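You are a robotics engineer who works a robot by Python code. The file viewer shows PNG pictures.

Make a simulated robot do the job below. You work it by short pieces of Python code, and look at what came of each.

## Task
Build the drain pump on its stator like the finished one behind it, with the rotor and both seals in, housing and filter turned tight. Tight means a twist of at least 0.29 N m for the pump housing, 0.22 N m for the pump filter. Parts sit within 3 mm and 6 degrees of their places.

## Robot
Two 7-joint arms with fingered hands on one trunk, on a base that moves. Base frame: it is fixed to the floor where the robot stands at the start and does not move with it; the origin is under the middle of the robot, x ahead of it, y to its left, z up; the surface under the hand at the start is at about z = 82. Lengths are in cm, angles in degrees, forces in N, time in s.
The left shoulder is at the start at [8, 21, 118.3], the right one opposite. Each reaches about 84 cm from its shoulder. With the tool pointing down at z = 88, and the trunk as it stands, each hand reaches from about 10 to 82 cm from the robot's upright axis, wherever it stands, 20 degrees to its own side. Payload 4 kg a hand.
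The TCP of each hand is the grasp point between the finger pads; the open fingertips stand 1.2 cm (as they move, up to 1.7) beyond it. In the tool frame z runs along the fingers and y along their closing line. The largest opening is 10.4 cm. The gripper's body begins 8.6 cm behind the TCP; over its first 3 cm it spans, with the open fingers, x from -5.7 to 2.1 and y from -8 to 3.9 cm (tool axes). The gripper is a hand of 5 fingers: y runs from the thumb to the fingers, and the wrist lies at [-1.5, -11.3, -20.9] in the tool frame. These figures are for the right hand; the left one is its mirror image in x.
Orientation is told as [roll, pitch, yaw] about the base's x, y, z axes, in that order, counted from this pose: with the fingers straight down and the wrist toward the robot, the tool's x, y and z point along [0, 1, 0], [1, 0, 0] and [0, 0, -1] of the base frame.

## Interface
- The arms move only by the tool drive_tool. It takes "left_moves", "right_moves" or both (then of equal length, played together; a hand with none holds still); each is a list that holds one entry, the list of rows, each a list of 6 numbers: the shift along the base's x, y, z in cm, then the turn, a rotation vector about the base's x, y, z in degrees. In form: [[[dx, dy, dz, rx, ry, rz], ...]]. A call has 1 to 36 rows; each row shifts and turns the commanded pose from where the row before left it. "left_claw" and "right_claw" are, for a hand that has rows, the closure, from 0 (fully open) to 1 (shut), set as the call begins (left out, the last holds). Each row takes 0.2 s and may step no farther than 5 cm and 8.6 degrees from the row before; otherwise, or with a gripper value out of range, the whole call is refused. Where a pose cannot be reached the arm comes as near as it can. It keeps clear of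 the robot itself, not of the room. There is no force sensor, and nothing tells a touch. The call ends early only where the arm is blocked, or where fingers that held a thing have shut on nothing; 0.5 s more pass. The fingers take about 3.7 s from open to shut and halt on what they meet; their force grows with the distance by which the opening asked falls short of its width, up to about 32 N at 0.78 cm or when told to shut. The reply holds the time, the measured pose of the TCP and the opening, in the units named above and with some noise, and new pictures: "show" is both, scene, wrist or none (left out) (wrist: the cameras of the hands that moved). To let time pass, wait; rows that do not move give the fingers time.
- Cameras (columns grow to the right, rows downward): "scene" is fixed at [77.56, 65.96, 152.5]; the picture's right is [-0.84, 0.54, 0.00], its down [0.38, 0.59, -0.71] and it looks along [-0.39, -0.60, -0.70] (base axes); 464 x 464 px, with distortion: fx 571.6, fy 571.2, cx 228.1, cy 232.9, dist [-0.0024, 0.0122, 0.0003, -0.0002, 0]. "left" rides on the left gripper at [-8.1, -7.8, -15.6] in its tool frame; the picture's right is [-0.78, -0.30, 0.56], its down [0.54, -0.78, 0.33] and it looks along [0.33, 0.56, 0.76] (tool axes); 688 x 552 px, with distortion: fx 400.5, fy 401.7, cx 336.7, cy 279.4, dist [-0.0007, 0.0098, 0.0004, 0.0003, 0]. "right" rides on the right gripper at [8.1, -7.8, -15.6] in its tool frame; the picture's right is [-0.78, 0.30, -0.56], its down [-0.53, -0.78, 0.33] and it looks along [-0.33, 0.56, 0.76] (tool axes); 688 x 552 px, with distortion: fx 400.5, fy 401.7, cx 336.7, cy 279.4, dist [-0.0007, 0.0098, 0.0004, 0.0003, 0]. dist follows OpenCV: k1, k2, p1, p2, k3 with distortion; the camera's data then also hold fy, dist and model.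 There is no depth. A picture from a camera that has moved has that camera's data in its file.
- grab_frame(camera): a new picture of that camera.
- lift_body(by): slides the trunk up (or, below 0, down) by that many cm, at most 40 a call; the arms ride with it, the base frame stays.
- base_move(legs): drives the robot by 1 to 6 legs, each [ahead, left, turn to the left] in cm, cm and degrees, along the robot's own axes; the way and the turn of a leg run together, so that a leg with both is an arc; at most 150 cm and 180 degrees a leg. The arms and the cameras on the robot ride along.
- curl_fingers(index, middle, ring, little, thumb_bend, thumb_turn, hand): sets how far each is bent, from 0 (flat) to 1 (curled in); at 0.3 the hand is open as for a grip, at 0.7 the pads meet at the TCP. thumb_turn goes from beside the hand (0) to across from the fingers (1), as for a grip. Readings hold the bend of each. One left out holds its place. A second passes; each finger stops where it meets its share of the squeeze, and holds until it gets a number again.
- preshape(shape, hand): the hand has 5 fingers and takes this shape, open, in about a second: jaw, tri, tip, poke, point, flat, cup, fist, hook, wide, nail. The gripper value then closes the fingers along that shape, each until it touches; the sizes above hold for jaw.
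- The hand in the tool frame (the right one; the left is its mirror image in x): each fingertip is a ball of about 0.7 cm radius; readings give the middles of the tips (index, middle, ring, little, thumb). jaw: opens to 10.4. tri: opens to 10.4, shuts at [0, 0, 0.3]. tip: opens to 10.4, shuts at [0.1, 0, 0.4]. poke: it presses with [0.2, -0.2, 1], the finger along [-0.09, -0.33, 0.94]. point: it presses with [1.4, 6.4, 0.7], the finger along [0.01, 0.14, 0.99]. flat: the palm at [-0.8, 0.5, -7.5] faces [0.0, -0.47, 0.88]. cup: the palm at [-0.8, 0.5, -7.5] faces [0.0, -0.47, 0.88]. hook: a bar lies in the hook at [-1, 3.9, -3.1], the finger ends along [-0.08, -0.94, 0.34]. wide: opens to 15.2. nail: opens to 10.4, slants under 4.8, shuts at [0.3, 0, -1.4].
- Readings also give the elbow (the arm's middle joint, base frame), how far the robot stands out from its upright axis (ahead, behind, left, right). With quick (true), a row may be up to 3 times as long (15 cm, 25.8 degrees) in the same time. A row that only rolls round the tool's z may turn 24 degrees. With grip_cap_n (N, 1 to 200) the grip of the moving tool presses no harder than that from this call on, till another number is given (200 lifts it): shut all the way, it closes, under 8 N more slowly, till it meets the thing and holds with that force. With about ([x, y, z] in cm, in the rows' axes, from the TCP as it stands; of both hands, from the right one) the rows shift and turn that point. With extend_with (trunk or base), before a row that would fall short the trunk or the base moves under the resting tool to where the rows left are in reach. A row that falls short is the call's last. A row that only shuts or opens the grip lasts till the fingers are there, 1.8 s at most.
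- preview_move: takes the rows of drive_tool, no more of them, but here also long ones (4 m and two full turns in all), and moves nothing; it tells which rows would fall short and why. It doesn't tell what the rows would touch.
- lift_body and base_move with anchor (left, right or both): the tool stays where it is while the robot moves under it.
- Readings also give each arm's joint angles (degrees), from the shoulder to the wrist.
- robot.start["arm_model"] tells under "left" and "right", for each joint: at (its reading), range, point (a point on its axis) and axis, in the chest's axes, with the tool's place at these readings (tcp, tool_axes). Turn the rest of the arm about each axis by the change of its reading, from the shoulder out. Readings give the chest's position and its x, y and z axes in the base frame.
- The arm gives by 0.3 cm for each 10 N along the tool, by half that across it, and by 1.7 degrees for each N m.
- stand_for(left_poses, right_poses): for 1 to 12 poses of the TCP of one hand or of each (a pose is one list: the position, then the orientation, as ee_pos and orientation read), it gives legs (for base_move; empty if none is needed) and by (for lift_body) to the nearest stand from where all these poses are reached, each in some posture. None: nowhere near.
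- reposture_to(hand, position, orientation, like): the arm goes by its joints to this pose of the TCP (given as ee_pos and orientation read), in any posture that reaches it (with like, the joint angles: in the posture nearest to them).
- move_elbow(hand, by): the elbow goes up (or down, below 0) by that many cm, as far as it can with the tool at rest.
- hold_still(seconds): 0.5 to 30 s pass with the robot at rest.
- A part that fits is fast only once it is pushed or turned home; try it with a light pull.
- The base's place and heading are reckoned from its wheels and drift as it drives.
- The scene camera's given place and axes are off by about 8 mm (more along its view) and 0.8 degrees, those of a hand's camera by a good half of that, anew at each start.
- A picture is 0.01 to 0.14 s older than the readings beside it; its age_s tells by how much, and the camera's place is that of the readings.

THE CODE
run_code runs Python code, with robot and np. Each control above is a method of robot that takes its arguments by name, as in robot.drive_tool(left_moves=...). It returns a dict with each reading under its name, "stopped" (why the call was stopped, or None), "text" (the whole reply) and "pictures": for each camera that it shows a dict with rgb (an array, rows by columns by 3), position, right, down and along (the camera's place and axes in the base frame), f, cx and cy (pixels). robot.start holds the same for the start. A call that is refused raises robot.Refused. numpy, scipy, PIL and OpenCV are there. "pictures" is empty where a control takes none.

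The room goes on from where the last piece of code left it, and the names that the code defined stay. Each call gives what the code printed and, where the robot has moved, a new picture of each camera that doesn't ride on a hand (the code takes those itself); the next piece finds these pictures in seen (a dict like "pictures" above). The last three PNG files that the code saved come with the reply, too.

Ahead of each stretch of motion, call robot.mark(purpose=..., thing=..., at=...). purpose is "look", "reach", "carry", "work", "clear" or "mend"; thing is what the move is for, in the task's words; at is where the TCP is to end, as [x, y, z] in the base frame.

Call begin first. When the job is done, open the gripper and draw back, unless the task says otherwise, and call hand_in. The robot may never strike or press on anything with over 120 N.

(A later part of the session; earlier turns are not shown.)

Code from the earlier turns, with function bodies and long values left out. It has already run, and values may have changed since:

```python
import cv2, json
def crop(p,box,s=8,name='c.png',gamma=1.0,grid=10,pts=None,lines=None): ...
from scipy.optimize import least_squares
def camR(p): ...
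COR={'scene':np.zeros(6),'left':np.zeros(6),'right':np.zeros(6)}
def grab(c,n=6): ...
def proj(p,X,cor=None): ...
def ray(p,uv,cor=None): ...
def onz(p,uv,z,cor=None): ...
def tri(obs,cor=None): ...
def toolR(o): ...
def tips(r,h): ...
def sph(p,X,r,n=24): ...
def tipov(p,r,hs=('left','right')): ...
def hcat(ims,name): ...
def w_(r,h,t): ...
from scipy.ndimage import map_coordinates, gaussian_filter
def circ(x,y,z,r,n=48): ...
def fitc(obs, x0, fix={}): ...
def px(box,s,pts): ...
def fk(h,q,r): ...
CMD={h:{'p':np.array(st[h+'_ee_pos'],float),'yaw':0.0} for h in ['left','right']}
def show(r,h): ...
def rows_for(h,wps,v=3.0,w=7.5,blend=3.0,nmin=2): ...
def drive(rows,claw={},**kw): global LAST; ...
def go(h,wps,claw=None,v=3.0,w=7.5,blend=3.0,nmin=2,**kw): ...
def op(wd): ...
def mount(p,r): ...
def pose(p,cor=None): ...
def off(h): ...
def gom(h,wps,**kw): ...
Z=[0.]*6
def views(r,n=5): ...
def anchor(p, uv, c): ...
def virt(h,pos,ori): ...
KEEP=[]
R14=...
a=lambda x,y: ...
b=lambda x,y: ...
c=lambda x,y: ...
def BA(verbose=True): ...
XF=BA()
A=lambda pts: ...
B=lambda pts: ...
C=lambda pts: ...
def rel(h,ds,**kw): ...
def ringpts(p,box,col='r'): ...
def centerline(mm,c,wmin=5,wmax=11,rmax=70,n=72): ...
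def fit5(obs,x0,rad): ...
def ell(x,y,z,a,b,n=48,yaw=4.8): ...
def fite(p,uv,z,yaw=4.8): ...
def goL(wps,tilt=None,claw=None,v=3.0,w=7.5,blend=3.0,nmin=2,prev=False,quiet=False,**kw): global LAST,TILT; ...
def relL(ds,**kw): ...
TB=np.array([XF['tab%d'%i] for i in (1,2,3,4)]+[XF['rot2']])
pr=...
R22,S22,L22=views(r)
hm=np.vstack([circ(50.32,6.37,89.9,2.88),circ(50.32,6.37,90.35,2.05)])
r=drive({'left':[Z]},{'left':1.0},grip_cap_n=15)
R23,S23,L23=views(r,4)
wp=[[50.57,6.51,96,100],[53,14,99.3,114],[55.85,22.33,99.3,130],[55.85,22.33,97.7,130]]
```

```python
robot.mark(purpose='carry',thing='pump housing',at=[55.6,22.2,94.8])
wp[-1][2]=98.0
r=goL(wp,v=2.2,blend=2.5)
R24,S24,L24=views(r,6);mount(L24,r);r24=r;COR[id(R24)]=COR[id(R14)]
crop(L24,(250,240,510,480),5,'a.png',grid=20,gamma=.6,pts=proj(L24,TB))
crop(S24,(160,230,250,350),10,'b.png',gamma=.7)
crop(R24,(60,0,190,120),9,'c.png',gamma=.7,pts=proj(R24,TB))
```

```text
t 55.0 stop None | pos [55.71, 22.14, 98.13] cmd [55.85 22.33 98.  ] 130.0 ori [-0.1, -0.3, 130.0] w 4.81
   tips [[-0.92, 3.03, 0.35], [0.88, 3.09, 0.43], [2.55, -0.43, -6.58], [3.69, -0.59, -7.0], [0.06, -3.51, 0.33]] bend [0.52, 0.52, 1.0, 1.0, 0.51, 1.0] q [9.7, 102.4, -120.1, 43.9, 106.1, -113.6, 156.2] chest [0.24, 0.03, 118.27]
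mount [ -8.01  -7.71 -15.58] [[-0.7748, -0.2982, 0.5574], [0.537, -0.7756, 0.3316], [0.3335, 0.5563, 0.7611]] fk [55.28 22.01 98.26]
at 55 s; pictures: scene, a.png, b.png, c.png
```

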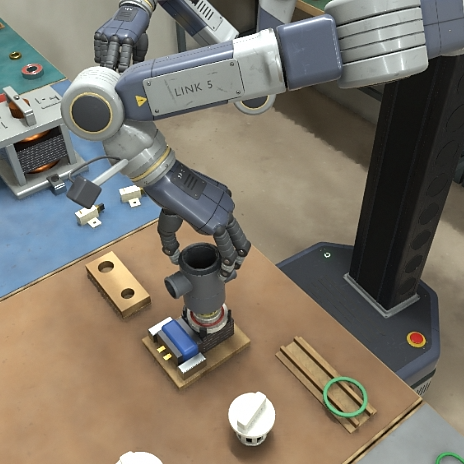

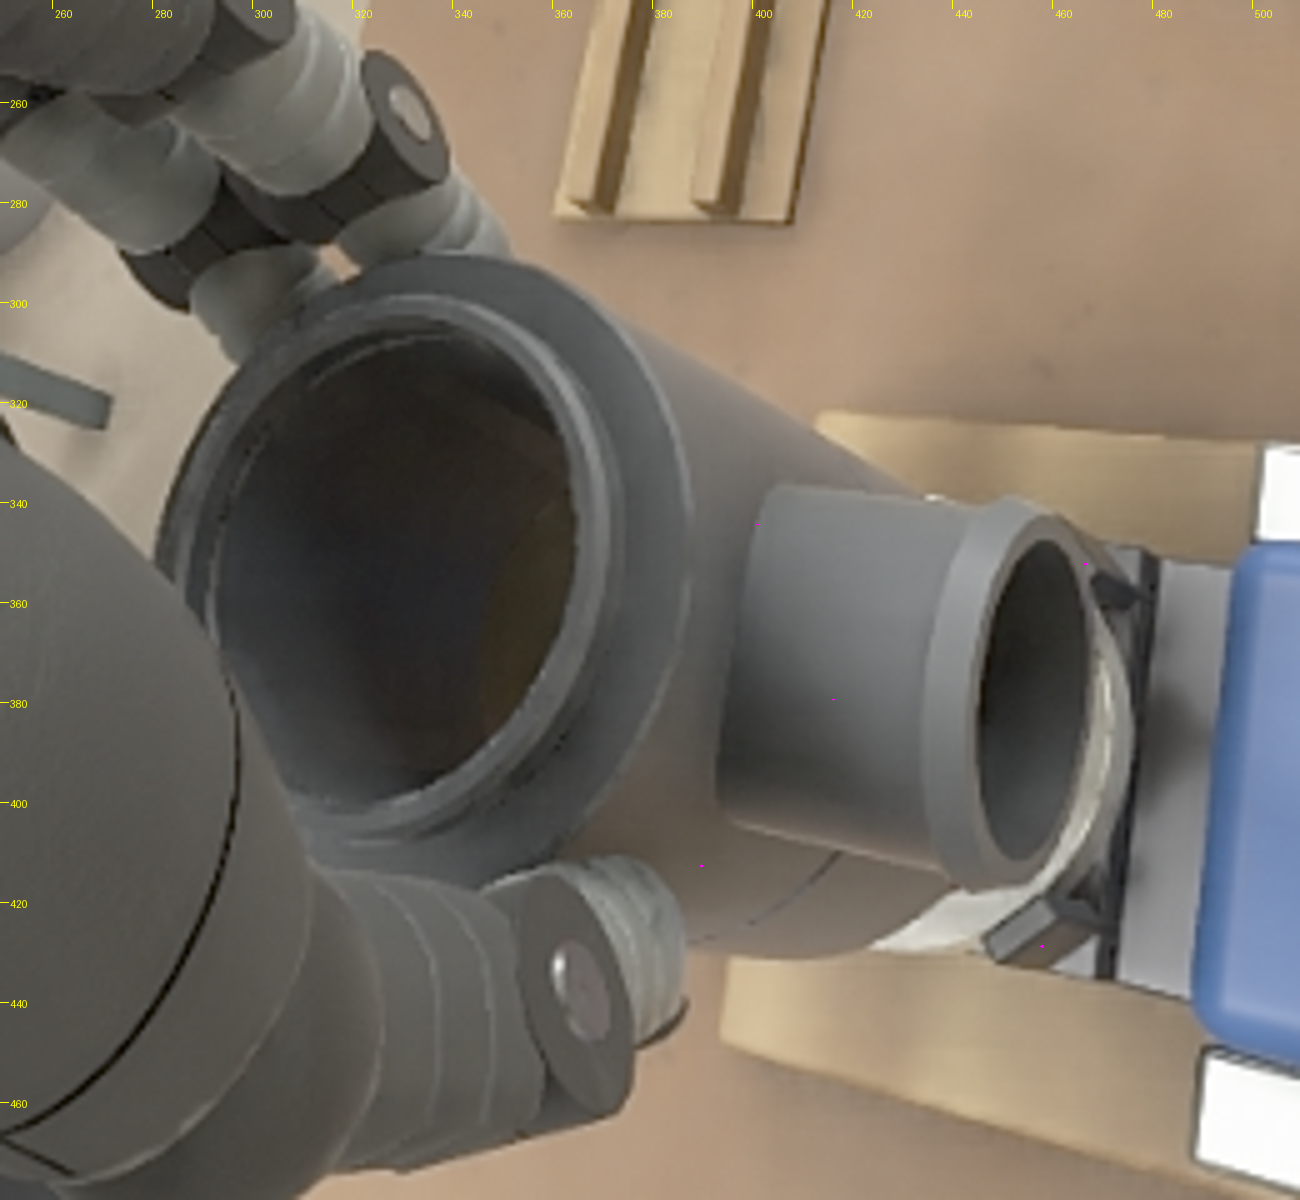

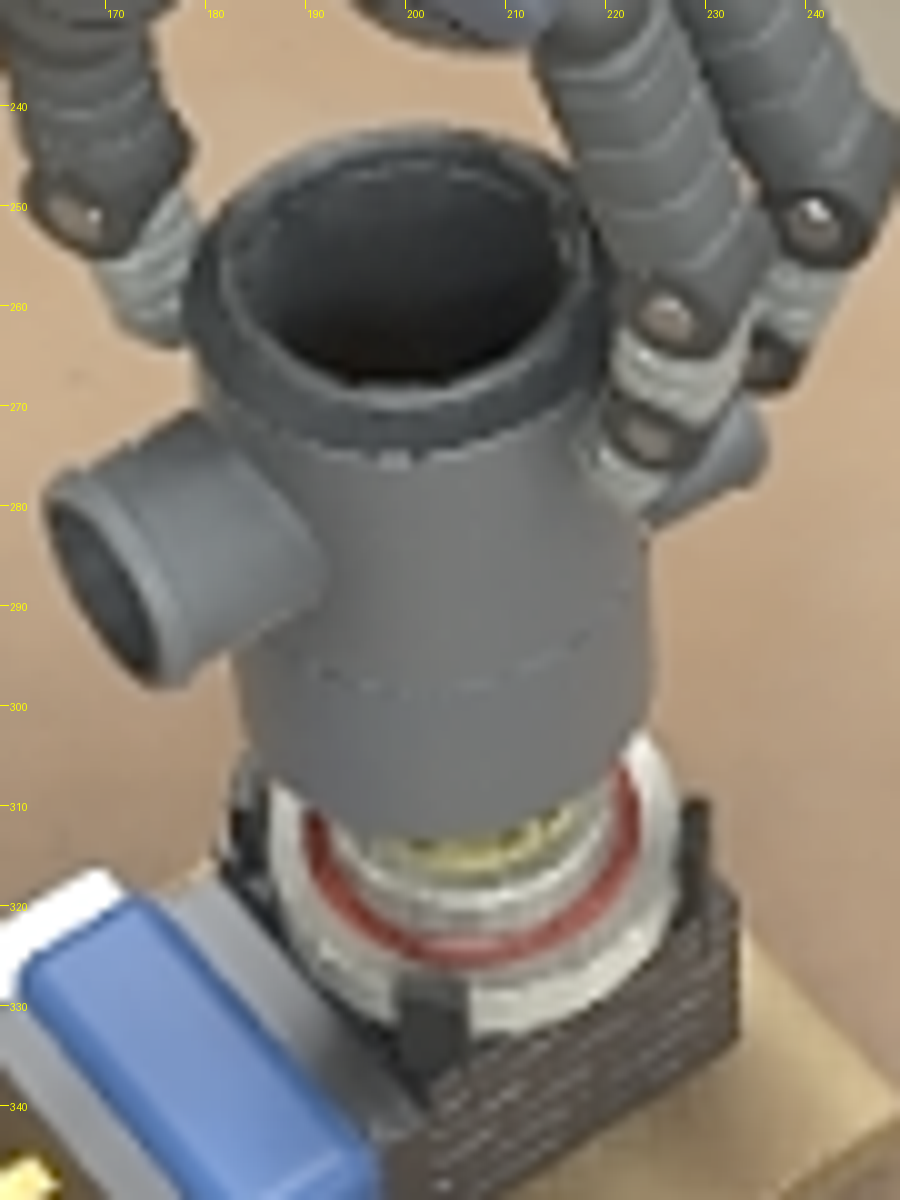

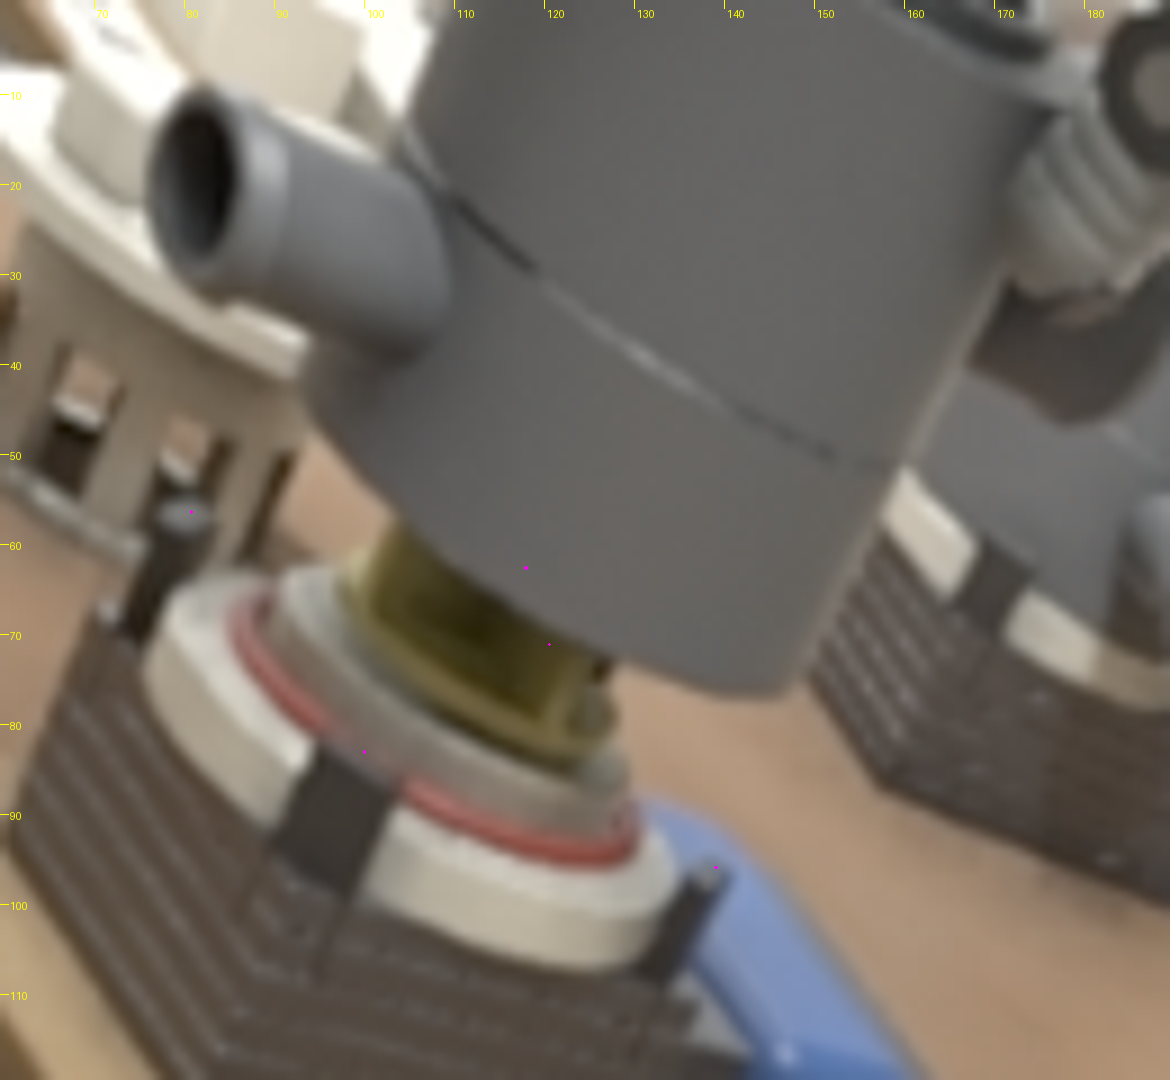

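```python
def refine(p,obs,sp=.12,sr=.1):
    KEEP.append(p)
    def res(v):
        c=dict(COR);c[id(p)]=v
        return np.r_[v/([sp]*3+[sr]*3),np.concatenate([(proj(p,XF[k],c)[0]-uv)/.6 for k,uv in obs.items()])]
    s=least_squares(res,np.zeros(6),loss='soft_l1');COR[id(p)]=s.x;print('refine',p['cam'],s.x,(s.fun[6:]*.6).round(1))
def shift_ref(p,ref,boxes):
    # give a picture from a resting camera the pose of ref, allowing for a small image shift
    KEEP.append(p); ds=[]
    for x0,y0,x1,y1 in boxes:
        a=ref['rgb'][y0:y1,x0:x1].mean(2).astype(np.float32);b=p['rgb'][y0:y1,x0:x1].mean(2).astype(np.float32)
        try:
            cc,M=cv2.findTransformECC(a,b,np.eye(2,3,dtype=np.float32),cv2.MOTION_TRANSLATION,(3,100,1e-5),None,1); ds.append(M[:,2])
        except cv2.error: pass
    d=np.median(ds,0)
    for k in ['position','right','down','along']: p[k]=ref[k]
    p.pop('_R',None);p['cx']=ref['cx']+d[0];p['cy']=ref['cy']+d[1];COR[id(p)]=COR.get(id(ref),np.zeros(6));print('shift',np.array(ds).round(2).tolist())
RB=[(28,74,66,110),(180,172,215,205),(146,120,178,150)]
shift_ref(R24,R14,RB)
A=lambda pts:px((250,240),5,pts);B=lambda pts:px((160,230),10,pts);C=lambda pts:px((60,0),9,pts)
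refine(L24,dict(zip(['t4','t1','b1','b4','tab4'],A([(553,217),(789,221),(822,410),(718,1036),(1020,930)]))))
def fitcyl(obs,x0):
    def res(v):
        n=np.array([v[3],v[4],1.]);n/=np.linalg.norm(n);o_=[]
        for p,uv,h,rad in obs:
            c=v[:3]+n*h;e1=np.cross([0,1,0],n);e1/=np.linalg.norm(e1);e2=np.cross(n,e1);t=np.linspace(0,2*np.pi,361)
            U=proj(p,c+rad*(np.outer(np.cos(t),e1)+np.outer(np.sin(t),e2))).astype(np.float64)
            for q in np.array(uv):
                d=U[1:]-U[:-1];i=np.argmin(np.linalg.norm((U[1:]+U[:-1])/2-q,axis=1));w=q-U[i];o_.append((d[i,0]*w[1]-d[i,1]*w[0])/np.linalg.norm(d[i])/(1. if p['cam']=='left' else .4))
        return np.array(o_)
    s=least_squares(res,np.r_[x0,0,0],loss='soft_l1');print('base',s.x[:3],'tilt',np.degrees(s.x[3:]),s.fun.round(1));return s.x
h=fitcyl([(L24,A([(156,560),(250,360),(455,252),(620,330),(691,520),(650,730),(560,845)]),7.85,2.88),
(L24,A([(215,600),(420,322),(578,530),(540,700),(420,790)]),8.3,2.06),
(L24,A([(790,959),(870,945),(940,897)]),0,2.88),
(S24,B([(246,738),(290,795),(350,829),(430,839),(540,818),(600,778),(643,725)]),0,2.88),
(S24,B([(183,310),(240,410),(395,457),(560,400),(420,125),(280,165)]),7.85,2.88),
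(R24,C([(305,415),(390,512),(500,600),(620,662),(740,697),(795,682)]),0,2.88),
(R24,C([(1040,108),(950,65),(870,10)]),7.85,2.88)],[55.7,22,91])
f=fitcyl([(S24,B([(680,850),(640,965),(560,1022),(490,1035),(350,1000)]),0,2.88),(R24,C([(145,680),(200,770),(265,830),(400,915),(580,970),(630,960)]),0,2.88),(L24,A([(1134,730),(1110,835)]),0,2.88)],[55.6,22.2,86.7])
print(TB[:4].mean(0))
```

```text
shift [[-0.3700000047683716, -0.4300000071525574], [-0.14000000059604645, -0.5099999904632568], [-0.30000001192092896, -0.2800000011920929]]
refine left [ 0.19  0.13 -0.09 -0.08  0.04 -0.  ] [ 0.9  0.3  0.  -0.1 -0.7 -0.3 -0.2  0.8  0.4 -0.2]
base [55.65 21.97 90.99] tilt [ 0.28 -0.29] [-0.5 -0.6  0.2 -0.3 -0.5  0.1 -0.4 -6.4  0.8  0.3  2.2 -0.8  0.1  0.2 -0.4 -0.2 -0.2  0.  -0.9 -0.5 -0.7  0.2 -0.5 -0.4 -0.6 -1.7 -0.3 -1.3 -0.6
 -0.1  1.3  0.1 -1.   0.1  0.   0.5 -0.2]
base [55.53 22.26 86.75] tilt [ 0.42 -0.74] [ 0.1  0.2  0.8 -0.1 -1.1 -0.2 -0.4  0.1  0.2 -0.1  0.4 -0.   0. ]
[55.58 22.23 88.33]
at 55 s; pictures: none, as the robot has not moved
```

```python
r=relL([[-.09,.27,-.8,0],[-.09,.27,-3.1,0]],v=.6,blend=.3)
def look(r,n=5,g=.7,rb=(60,10,190,130),sb=(160,245,260,350)):
    R_,S_,L_=views(r,n);shift_ref(R_,R14,RB)
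    hcat([crop(S_,sb,7,None,gamma=g),crop(R_,rb,6,None,gamma=g)],'a.png')
    crop(L_,(230,220,530,500),3,'b.png',grid=20,gamma=.6)
    return R_,S_,L_
R25,S25,L25=look(r);mount(L25,r)
```

```text
t 56.8 stop None | pos [55.53, 22.38, 95.2] cmd [55.76 22.6  94.9 ] 130.0 ori [-0.2, -0.2, 130.0] w 4.81
   tips [[-0.92, 3.03, 0.35], [0.96, 3.0, 0.38], [2.55, -0.43, -6.58], [3.69, -0.5, -7.04], [0.06, -3.51, 0.33]] bend [0.52, 0.52, 1.0, 1.0, 0.51, 1.0] q [10.2, 99.1, -120.0, 44.2, 104.4, -111.0, 157.2] chest [0.28, -0.09, 118.4]
shift [[-0.27000001072883606, -0.3799999952316284], [-0.23999999463558197, -0.44999998807907104], [-0.3799999952316284, -0.20999999344348907]]
mount [ -8.01  -7.85 -15.41] [[-0.7757, -0.2953, 0.5578], [0.5348, -0.7768, 0.3324], [0.3351, 0.5562, 0.7605]] fk [55.29 22.19 95.42]
at 57 s; pictures: scene, a.png, b.png
```

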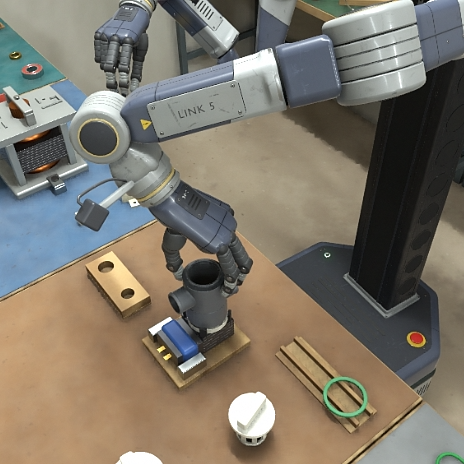

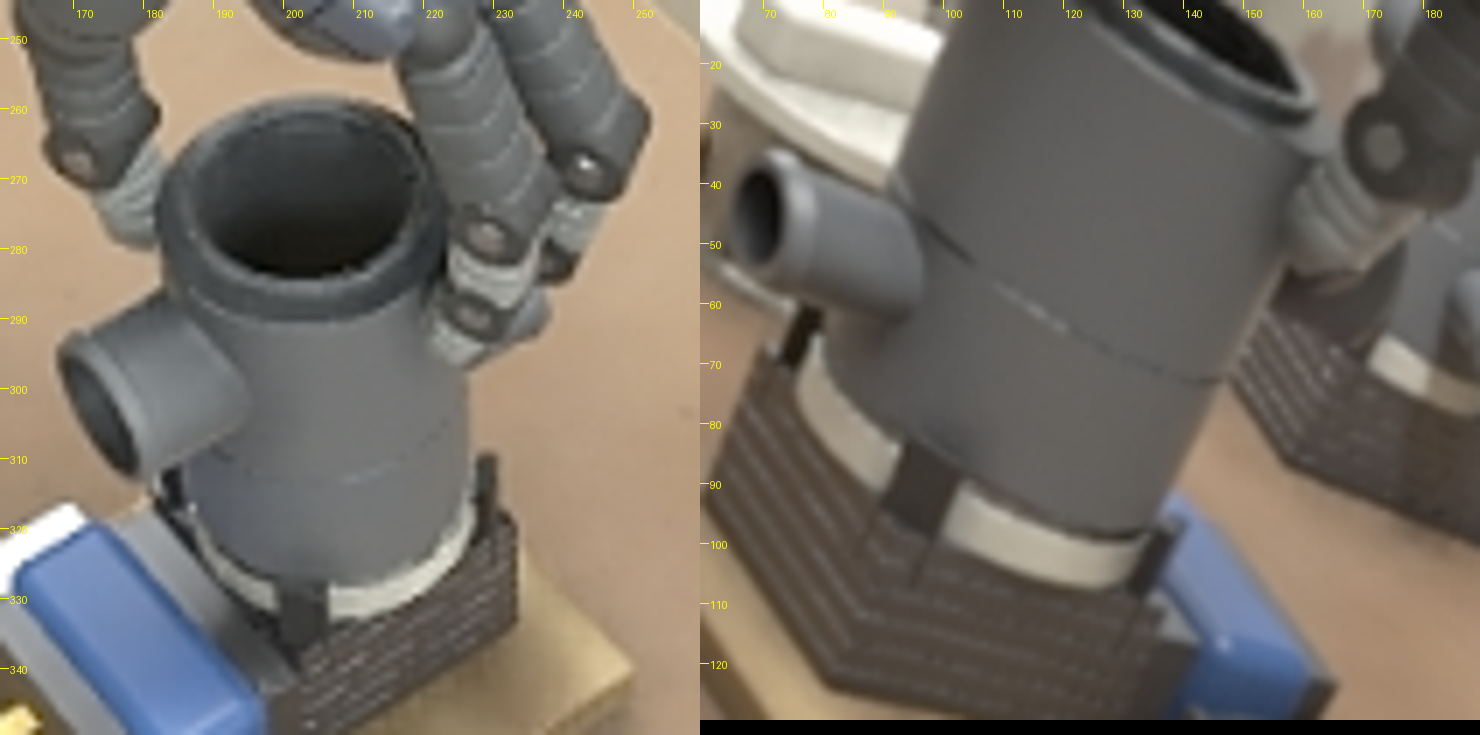

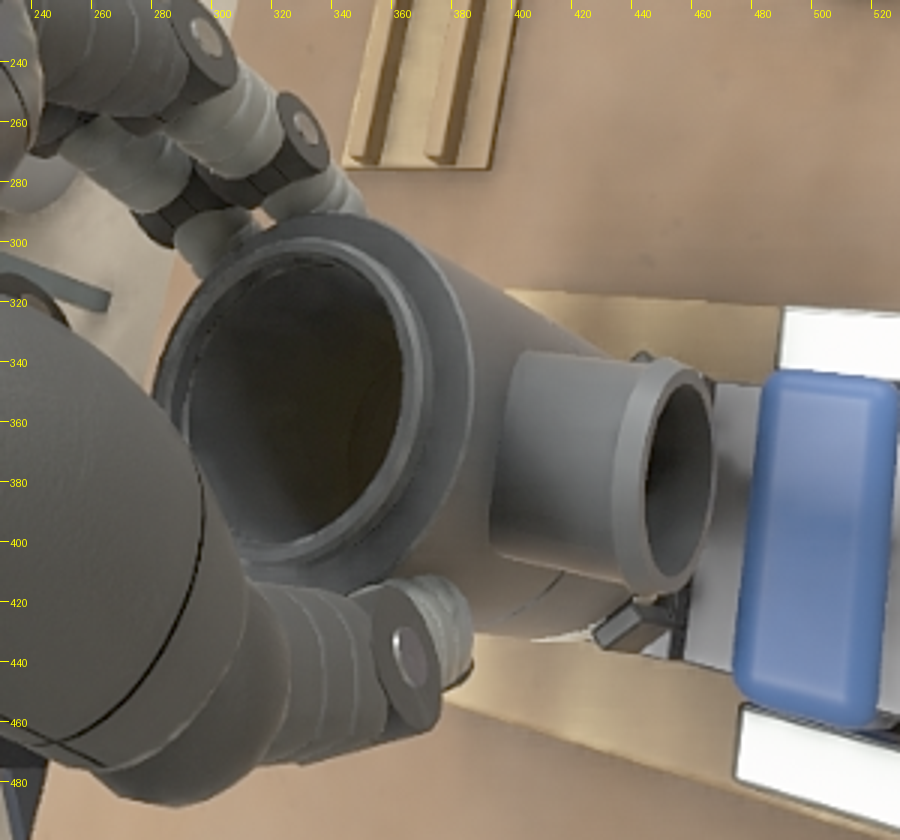

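```python
OFFT=np.array([0.15,-0.05,0])
def turn(deg,dz=0,step=7.0,dxy=(0,0),**kw):
    n=int(np.ceil(abs(deg)/step)); y0=CMD['left']['yaw']; rows=[]
    for i in range(n):
        a=y0+deg*i/n;b=y0+deg*(i+1)/n
        d=toolR([0,0,a])@OFFT-toolR([0,0,b])@OFFT
        rows.append([float(d[0]+dxy[0]/n),float(d[1]+dxy[1]/n),dz/n,0.,0.,deg/n])
    r=drive({'left':rows},**kw);print('elbow',r['left_elbow']);return r
def portuv(p):
    g=gaussian_filter(p['rgb'].mean(2),1); ref=gaussian_filter(L25['rgb'].mean(2),1)
    t=ref[345:410,425:464].astype(np.float32); m=cv2.matchTemplate(g[260:500,370:520].astype(np.float32),t,cv2.TM_CCOEFF_NORMED)
    _,v,_,l=cv2.minMaxLoc(m); return (l[0]+370-425,l[1]+260-345,round(v,2))
robot.mark(purpose='work',thing='pump housing',at=[55.6,22.3,94.9])
r=drive({'left':[[0,0,-.25,0,0,0]]})
r=turn(-35,-.05,step=5)
R26,S26,L26=look(r);print(portuv(L26))
```

```text
t 57.2 stop None | pos [55.52, 22.38, 95.17] cmd [55.76 22.6  94.65] 130.0 ori [-0.2, -0.2, 130.1] w 4.81
   tips [[-0.92, 3.03, 0.35], [0.96, 3.0, 0.38], [2.55, -0.43, -6.58], [3.69, -0.5, -7.04], [0.06, -3.51, 0.33]] bend [0.52, 0.52, 1.0, 1.0, 0.51, 1.0] q [10.1, 99.0, -120.0, 44.0, 104.3, -111.0, 157.2] chest [0.23, -0.1, 118.4]
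t 59.0 stop None | pos [55.61, 22.41, 94.94] cmd [55.82 22.53 94.6 ] 95.0 ori [-0.1, -0.2, 95.2] w 4.8
   tips [[-0.92, 3.03, 0.35], [0.96, 3.0, 0.38], [2.55, -0.43, -6.58], [3.69, -0.5, -7.04], [0.03, -3.48, 0.32]] bend [0.53, 0.53, 1.0, 1.0, 0.52, 1.0] q [15.9, 105.5, -121.1, 66.5, 93.2, -97.3, 139.3] chest [0.24, -0.03, 118.4]
elbow [35.07, 30.37, 127.43]
shift [[-0.09000000357627869, -0.12999999523162842], [0.10999999940395355, -0.27000001072883606], [-0.18000000715255737, -0.10000000149011612]]
(1, -3, 0.96)
at 59 s; pictures: scene, a.png, b.png
```

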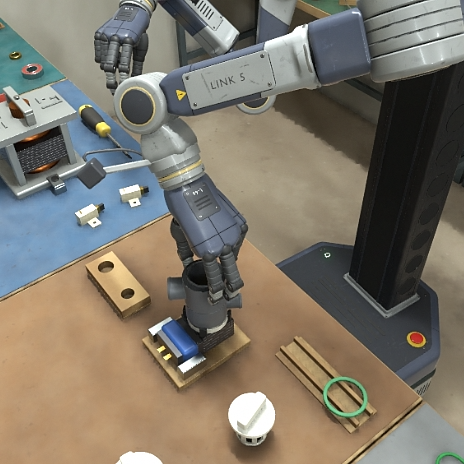

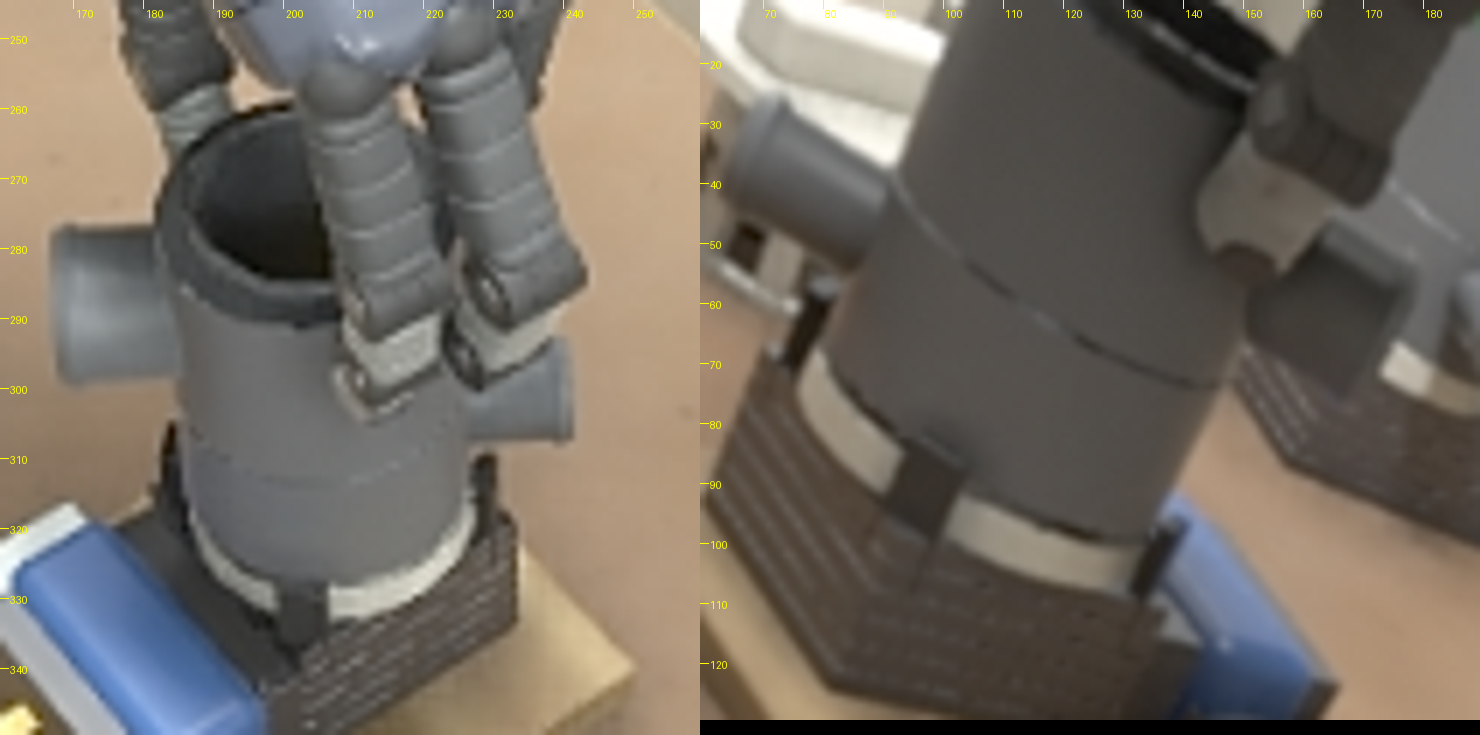

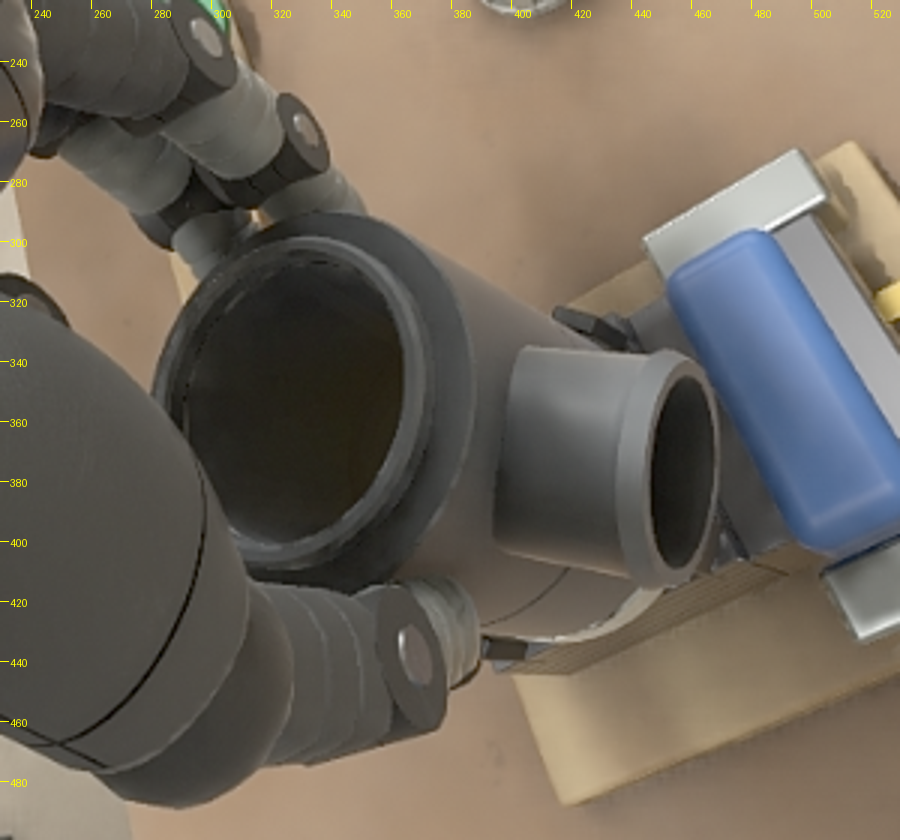

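```python
def hdrop(p,ref,box=(96,52,118,70)):
    x0,y0,x1,y1=box;o=[]
    for q in (ref,p):
        g=q['rgb'].mean(2);us=np.arange(108,126,1.);vs=[]
        for u in us:
            v=np.arange(86,106,.1)+(u-108)*.3-2;pr=map_coordinates(g,[v+q['cy']-R14['cy'],np.full_like(v,u+q['cx']-R14['cx'])],order=1)
            th=(pr[:20].mean()+pr.max())/2;vs.append(v[np.argmax(pr>th)])
        o.append(np.mean(vs))
    return round(o[1]-o[0],2)
print(hdrop(R26,R25))
for k in range(3):
    r=turn(-20,-.04,step=5)
    Lx=grab('left',2);s=portuv(Lx);print(s)
    if s[1]<-7 or s[2]<.8:break
R27,S27,L27=look(r);print(hdrop(R27,R25))
```

```text
0.3
t 60.2 stop None | pos [55.65, 22.48, 95.02] cmd [55.84 22.47 94.56] 75.0 ori [-0.2, 0.0, 75.4] w 4.8
   tips [[-0.92, 3.03, 0.35], [0.96, 3.0, 0.38], [2.55, -0.43, -6.58], [3.69, -0.5, -7.04], [0.03, -3.48, 0.32]] bend [0.53, 0.53, 1.0, 1.0, 0.52, 1.0] q [21.7, 107.5, -118.4, 78.2, 84.0, -89.5, 128.9] chest [0.17, -0.06, 118.29]
elbow [33.71, 33.19, 128.28]
(0, -1, 0.92)
t 61.4 stop None | pos [55.69, 22.43, 95.0] cmd [55.83 22.42 94.52] 55.0 ori [-0.1, -0.1, 55.0] w 4.76
   tips [[-0.92, 3.03, 0.35], [0.81, 2.95, 0.43], [2.55, -0.43, -6.58], [3.69, -0.5, -7.04], [0.03, -3.48, 0.32]] bend [0.53, 0.52, 1.0, 1.0, 0.52, 1.0] q [29.0, 107.7, -114.9, 88.0, 74.1, -80.7, 116.4] chest [0.2, 0.02, 118.42]
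elbow [31.86, 36.08, 128.2]
(0, 2, 0.89)
t 62.6 stop None | pos [55.7, 22.3, 95.01] cmd [55.8  22.37 94.48] 35.0 ori [-0.4, 0.0, 35.1] w 4.76
   tips [[-0.92, 3.03, 0.35], [0.81, 2.95, 0.43], [2.55, -0.43, -6.58], [3.69, -0.5, -7.04], [0.03, -3.48, 0.32]] bend [0.52, 0.52, 1.0, 1.0, 0.52, 1.0] q [38.6, 103.6, -108.1, 94.9, 63.7, -73.3, 99.6] chest [0.2, 0.04, 118.4]
elbow [29.61, 40.67, 125.74]
(0, 3, 0.9)
shift [[0.27000001072883606, 0.30000001192092896], [0.23999999463558197, 0.14000000059604645], [0.11999999731779099, 0.15000000596046448]]
0.29
at 63 s; pictures: scene, a.png, b.png
```

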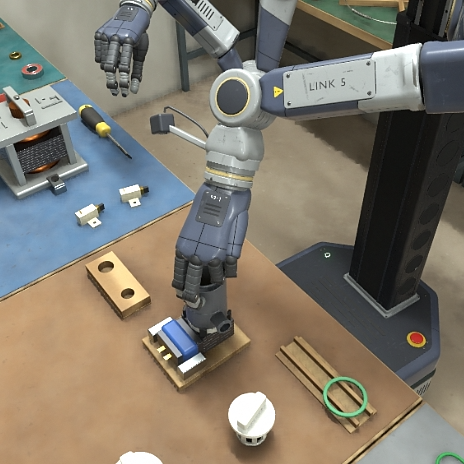

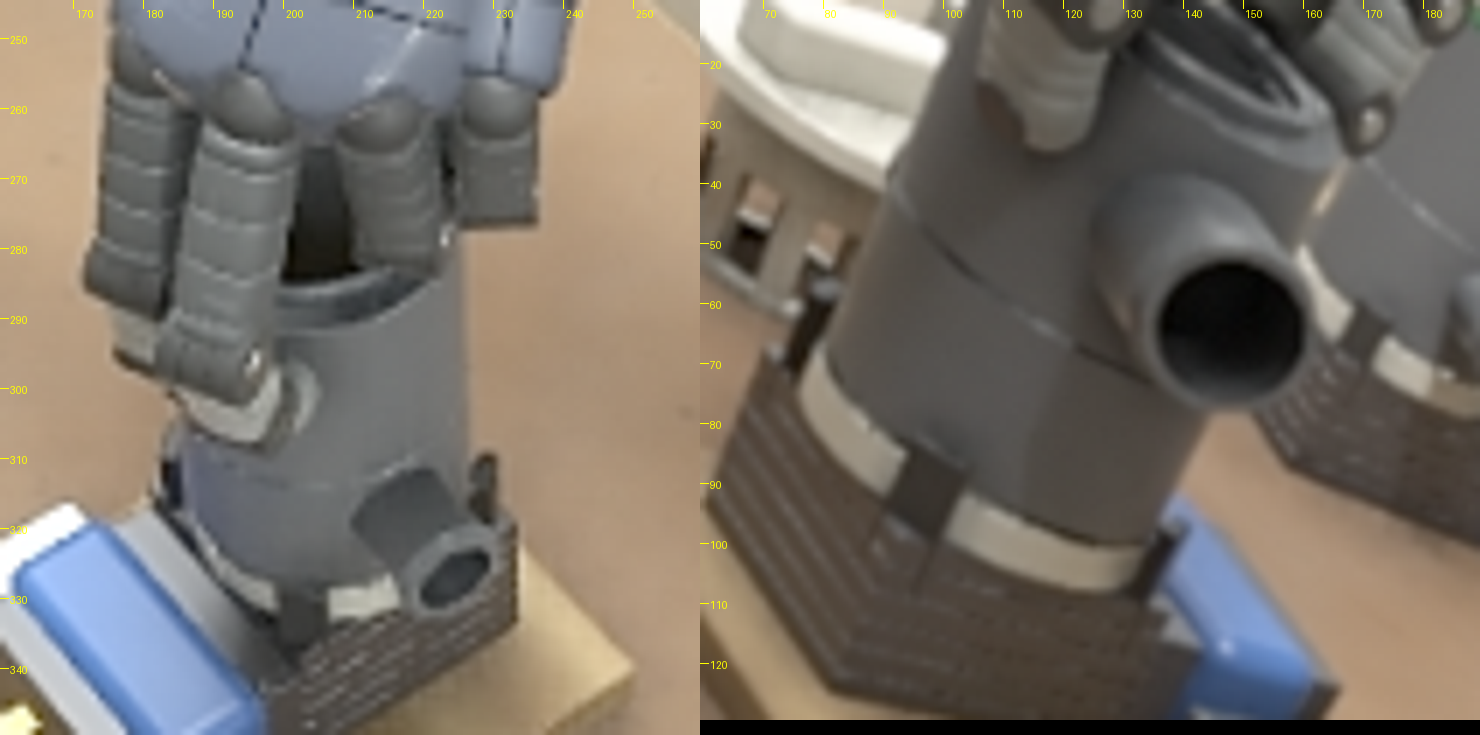

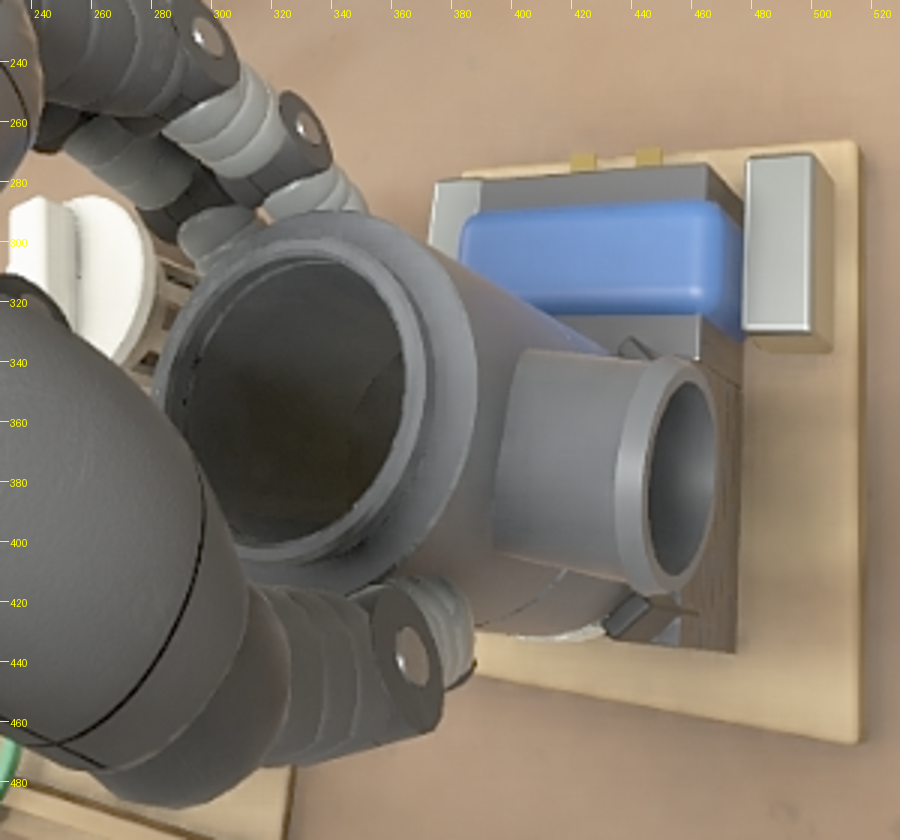

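```python
for d in (-45,-45,-35):
    r=turn(d,0,step=6.5)
    Lx=grab('left',2);s=portuv(Lx);Rx=grab('right',3);shift_ref(Rx,R14,RB);print(s,hdrop(Rx,R25))
    if s[1]<-7 or s[2]<.7:break
R28,S28,L28=look(r);print(hdrop(R28,R25))
```

```text
t 64.3 stop None | pos [55.68, 22.22, 94.83] cmd [55.7  22.31 94.48] -10.0 ori [0.0, -0.4, -9.7] w 4.73
   tips [[-0.89, 3.07, 0.41], [0.8, 3.09, 0.49], [2.55, -0.43, -6.58], [3.69, -0.5, -7.04], [-0.04, -3.41, 0.21]] bend [0.52, 0.52, 1.0, 1.0, 0.51, 1.0] q [54.0, 99.7, -104.2, 97.1, 71.6, -44.8, 45.1] chest [0.24, 0.04, 118.44]
elbow [23.76, 46.1, 123.99]
shift [[-0.0, 0.05999999865889549], [0.20000000298023224, -0.12999999523162842], [0.07000000029802322, -0.07999999821186066]]
(1, -5, 0.87) -0.07
t 66.0 stop None | pos [55.49, 22.23, 94.75] cmd [55.58 22.34 94.48] -55.0 ori [-0.1, -0.6, -54.8] w 4.76
   tips [[-0.89, 3.07, 0.41], [0.95, 3.07, 0.35], [2.55, -0.43, -6.58], [3.69, -0.5, -7.04], [-0.02, -3.31, 0.3]] bend [0.51, 0.51, 1.0, 1.0, 0.52, 1.0] q [55.5, 87.8, -92.2, 80.1, 109.9, -55.7, -37.3] chest [0.35, -0.01, 118.07]
elbow [23.28, 46.84, 117.09]
shift [[-0.6299999952316284, -0.1899999976158142], [-0.33000001311302185, -0.6200000047683716], [-0.5199999809265137, -0.6700000166893005]]
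(-3, 0, 0.89) -0.19
t 67.6 stop None | pos [54.89, 22.21, 94.76] cmd [55.53 22.42 94.48] -90.0 ori [-0.1, 0.2, -89.2] w 4.68
   tips [[-0.95, 2.8, 0.42], [1.02, 3.21, 0.39], [2.55, -0.43, -6.58], [3.69, -0.5, -7.04], [-0.5, -3.3, 0.33]] bend [0.54, 0.51, 1.0, 1.0, 0.52, 0.98] q [44.3, 84.5, -86.4, 59.8, 119.2, -81.0, -76.8] chest [0.07, -0.03, 118.4]
elbow [28.01, 43.14, 115.5]
shift [[0.4000000059604645, 0.7300000190734863], [0.2199999988079071, 0.3499999940395355], [0.05999999865889549, 0.47999998927116394]]
(-12, -4, 0.53) 0.16
shift [[0.3799999952316284, 0.7400000095367432], [0.23000000417232513, 0.36000001430511475], [0.05999999865889549, 0.5]]
0.15
at 68 s; pictures: scene, a.png, b.png
```

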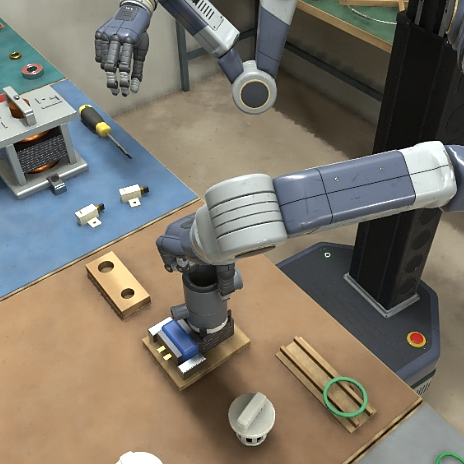

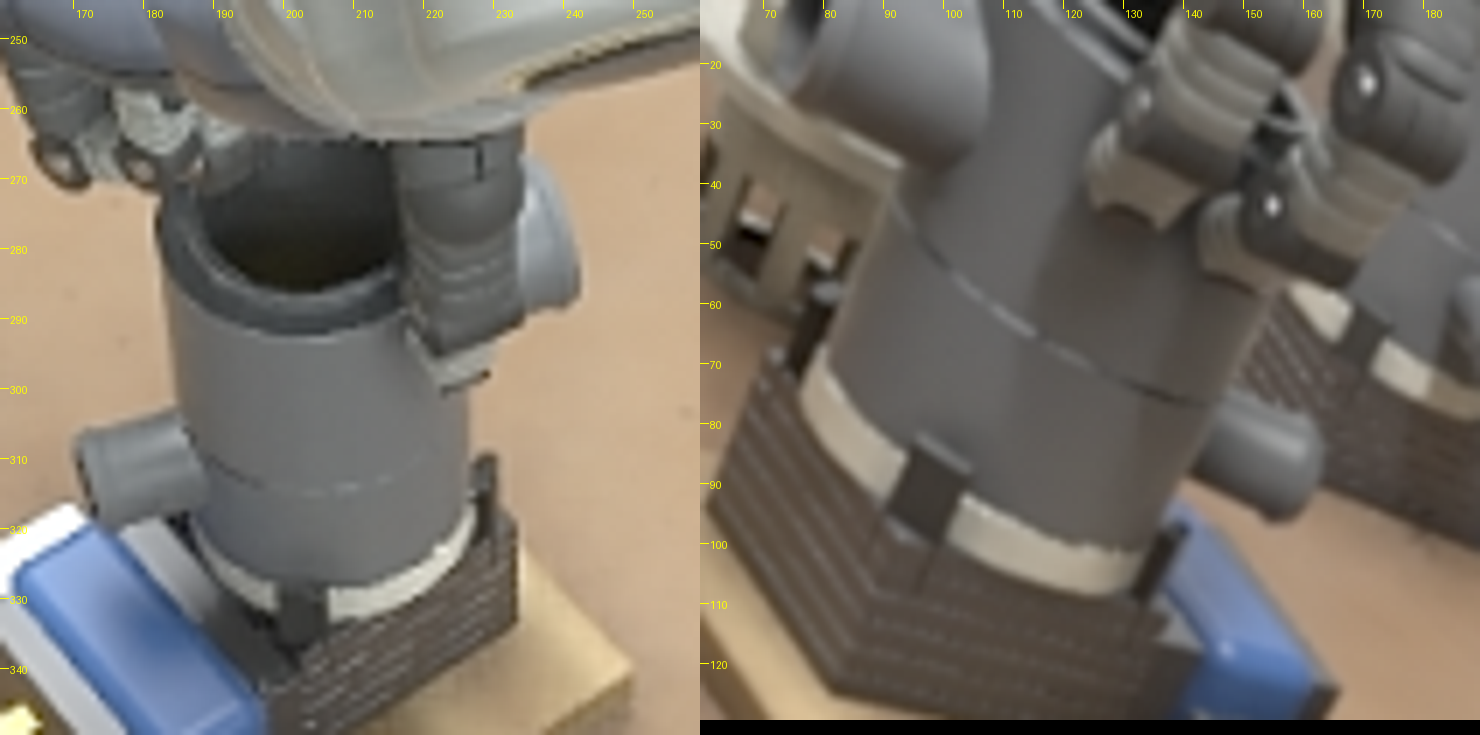

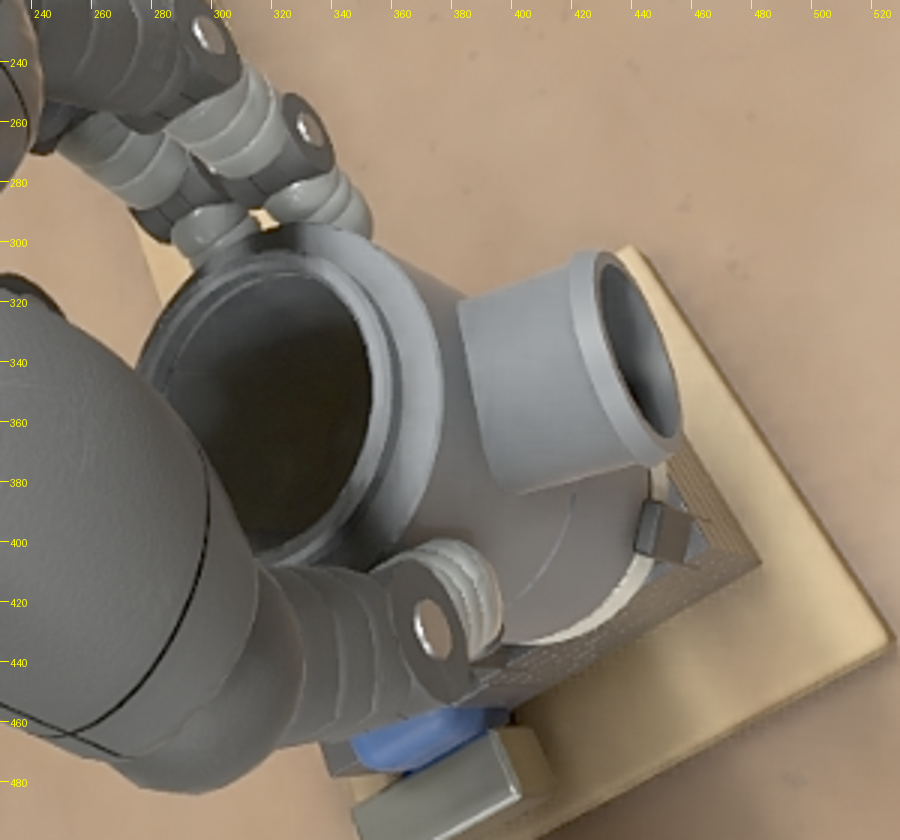

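```python
C0=np.array([55.56,22.24])
def ov(z): return np.vstack([circ(*C0,z,2.88,72),circ(*C0,z+3.0,2.88,72),circ(*C0,z+7.85,2.88,72)])
hcat([crop(p,(70,10,170,115),4,None,gamma=.6,pts=proj(p,ov(87.62))) for p in (R25,R26,R27,R28)],'a.png')
hcat([crop(p,(175,250,235,340),6,None,gamma=.6,pts=proj(p,ov(87.62))) for p in (S25,S26,S27,S28)],'b.png')
def seam(p,c,az,z0,rad=2.88):
    zs=np.arange(z0-.7,z0+.9,.02);t=np.radians(az);g=p['rgb'].mean(2);o=[]
    for a in t:
        X=np.c_[np.full_like(zs,c[0]+rad*np.cos(a)),np.full_like(zs,c[1]+rad*np.sin(a)),zs];u=proj(p,X)
        v=map_coordinates(g,[u[:,1],u[:,0]],order=3);v=v-np.polyval(np.polyfit(zs,v,1),zs);o.append(v*v)
    o=gaussian_filter(np.mean(o,0),3);return zs[np.argmax(o)].round(2)
for p in (R25,R26,R27,R28): print(seam(p,C0,np.arange(215,250,2),90.7))
print('on table',seam(R14,[50.32,6.37],np.arange(215,250,2),85.1),'sample',seam(R14,[74.6,41.05],np.arange(215,250,2),89.7))
crop(L28,(350,270,540,490),5,'c.png',gamma=.6,pts=proj(L28,np.array([XF[k] for k in ['tab2','sb1','b1','b4']])))
```

```text
91.34
91.32
91.18
91.0
on table 85.34 sample 89.88
at 68 s; pictures: a.png, b.png, c.png
```

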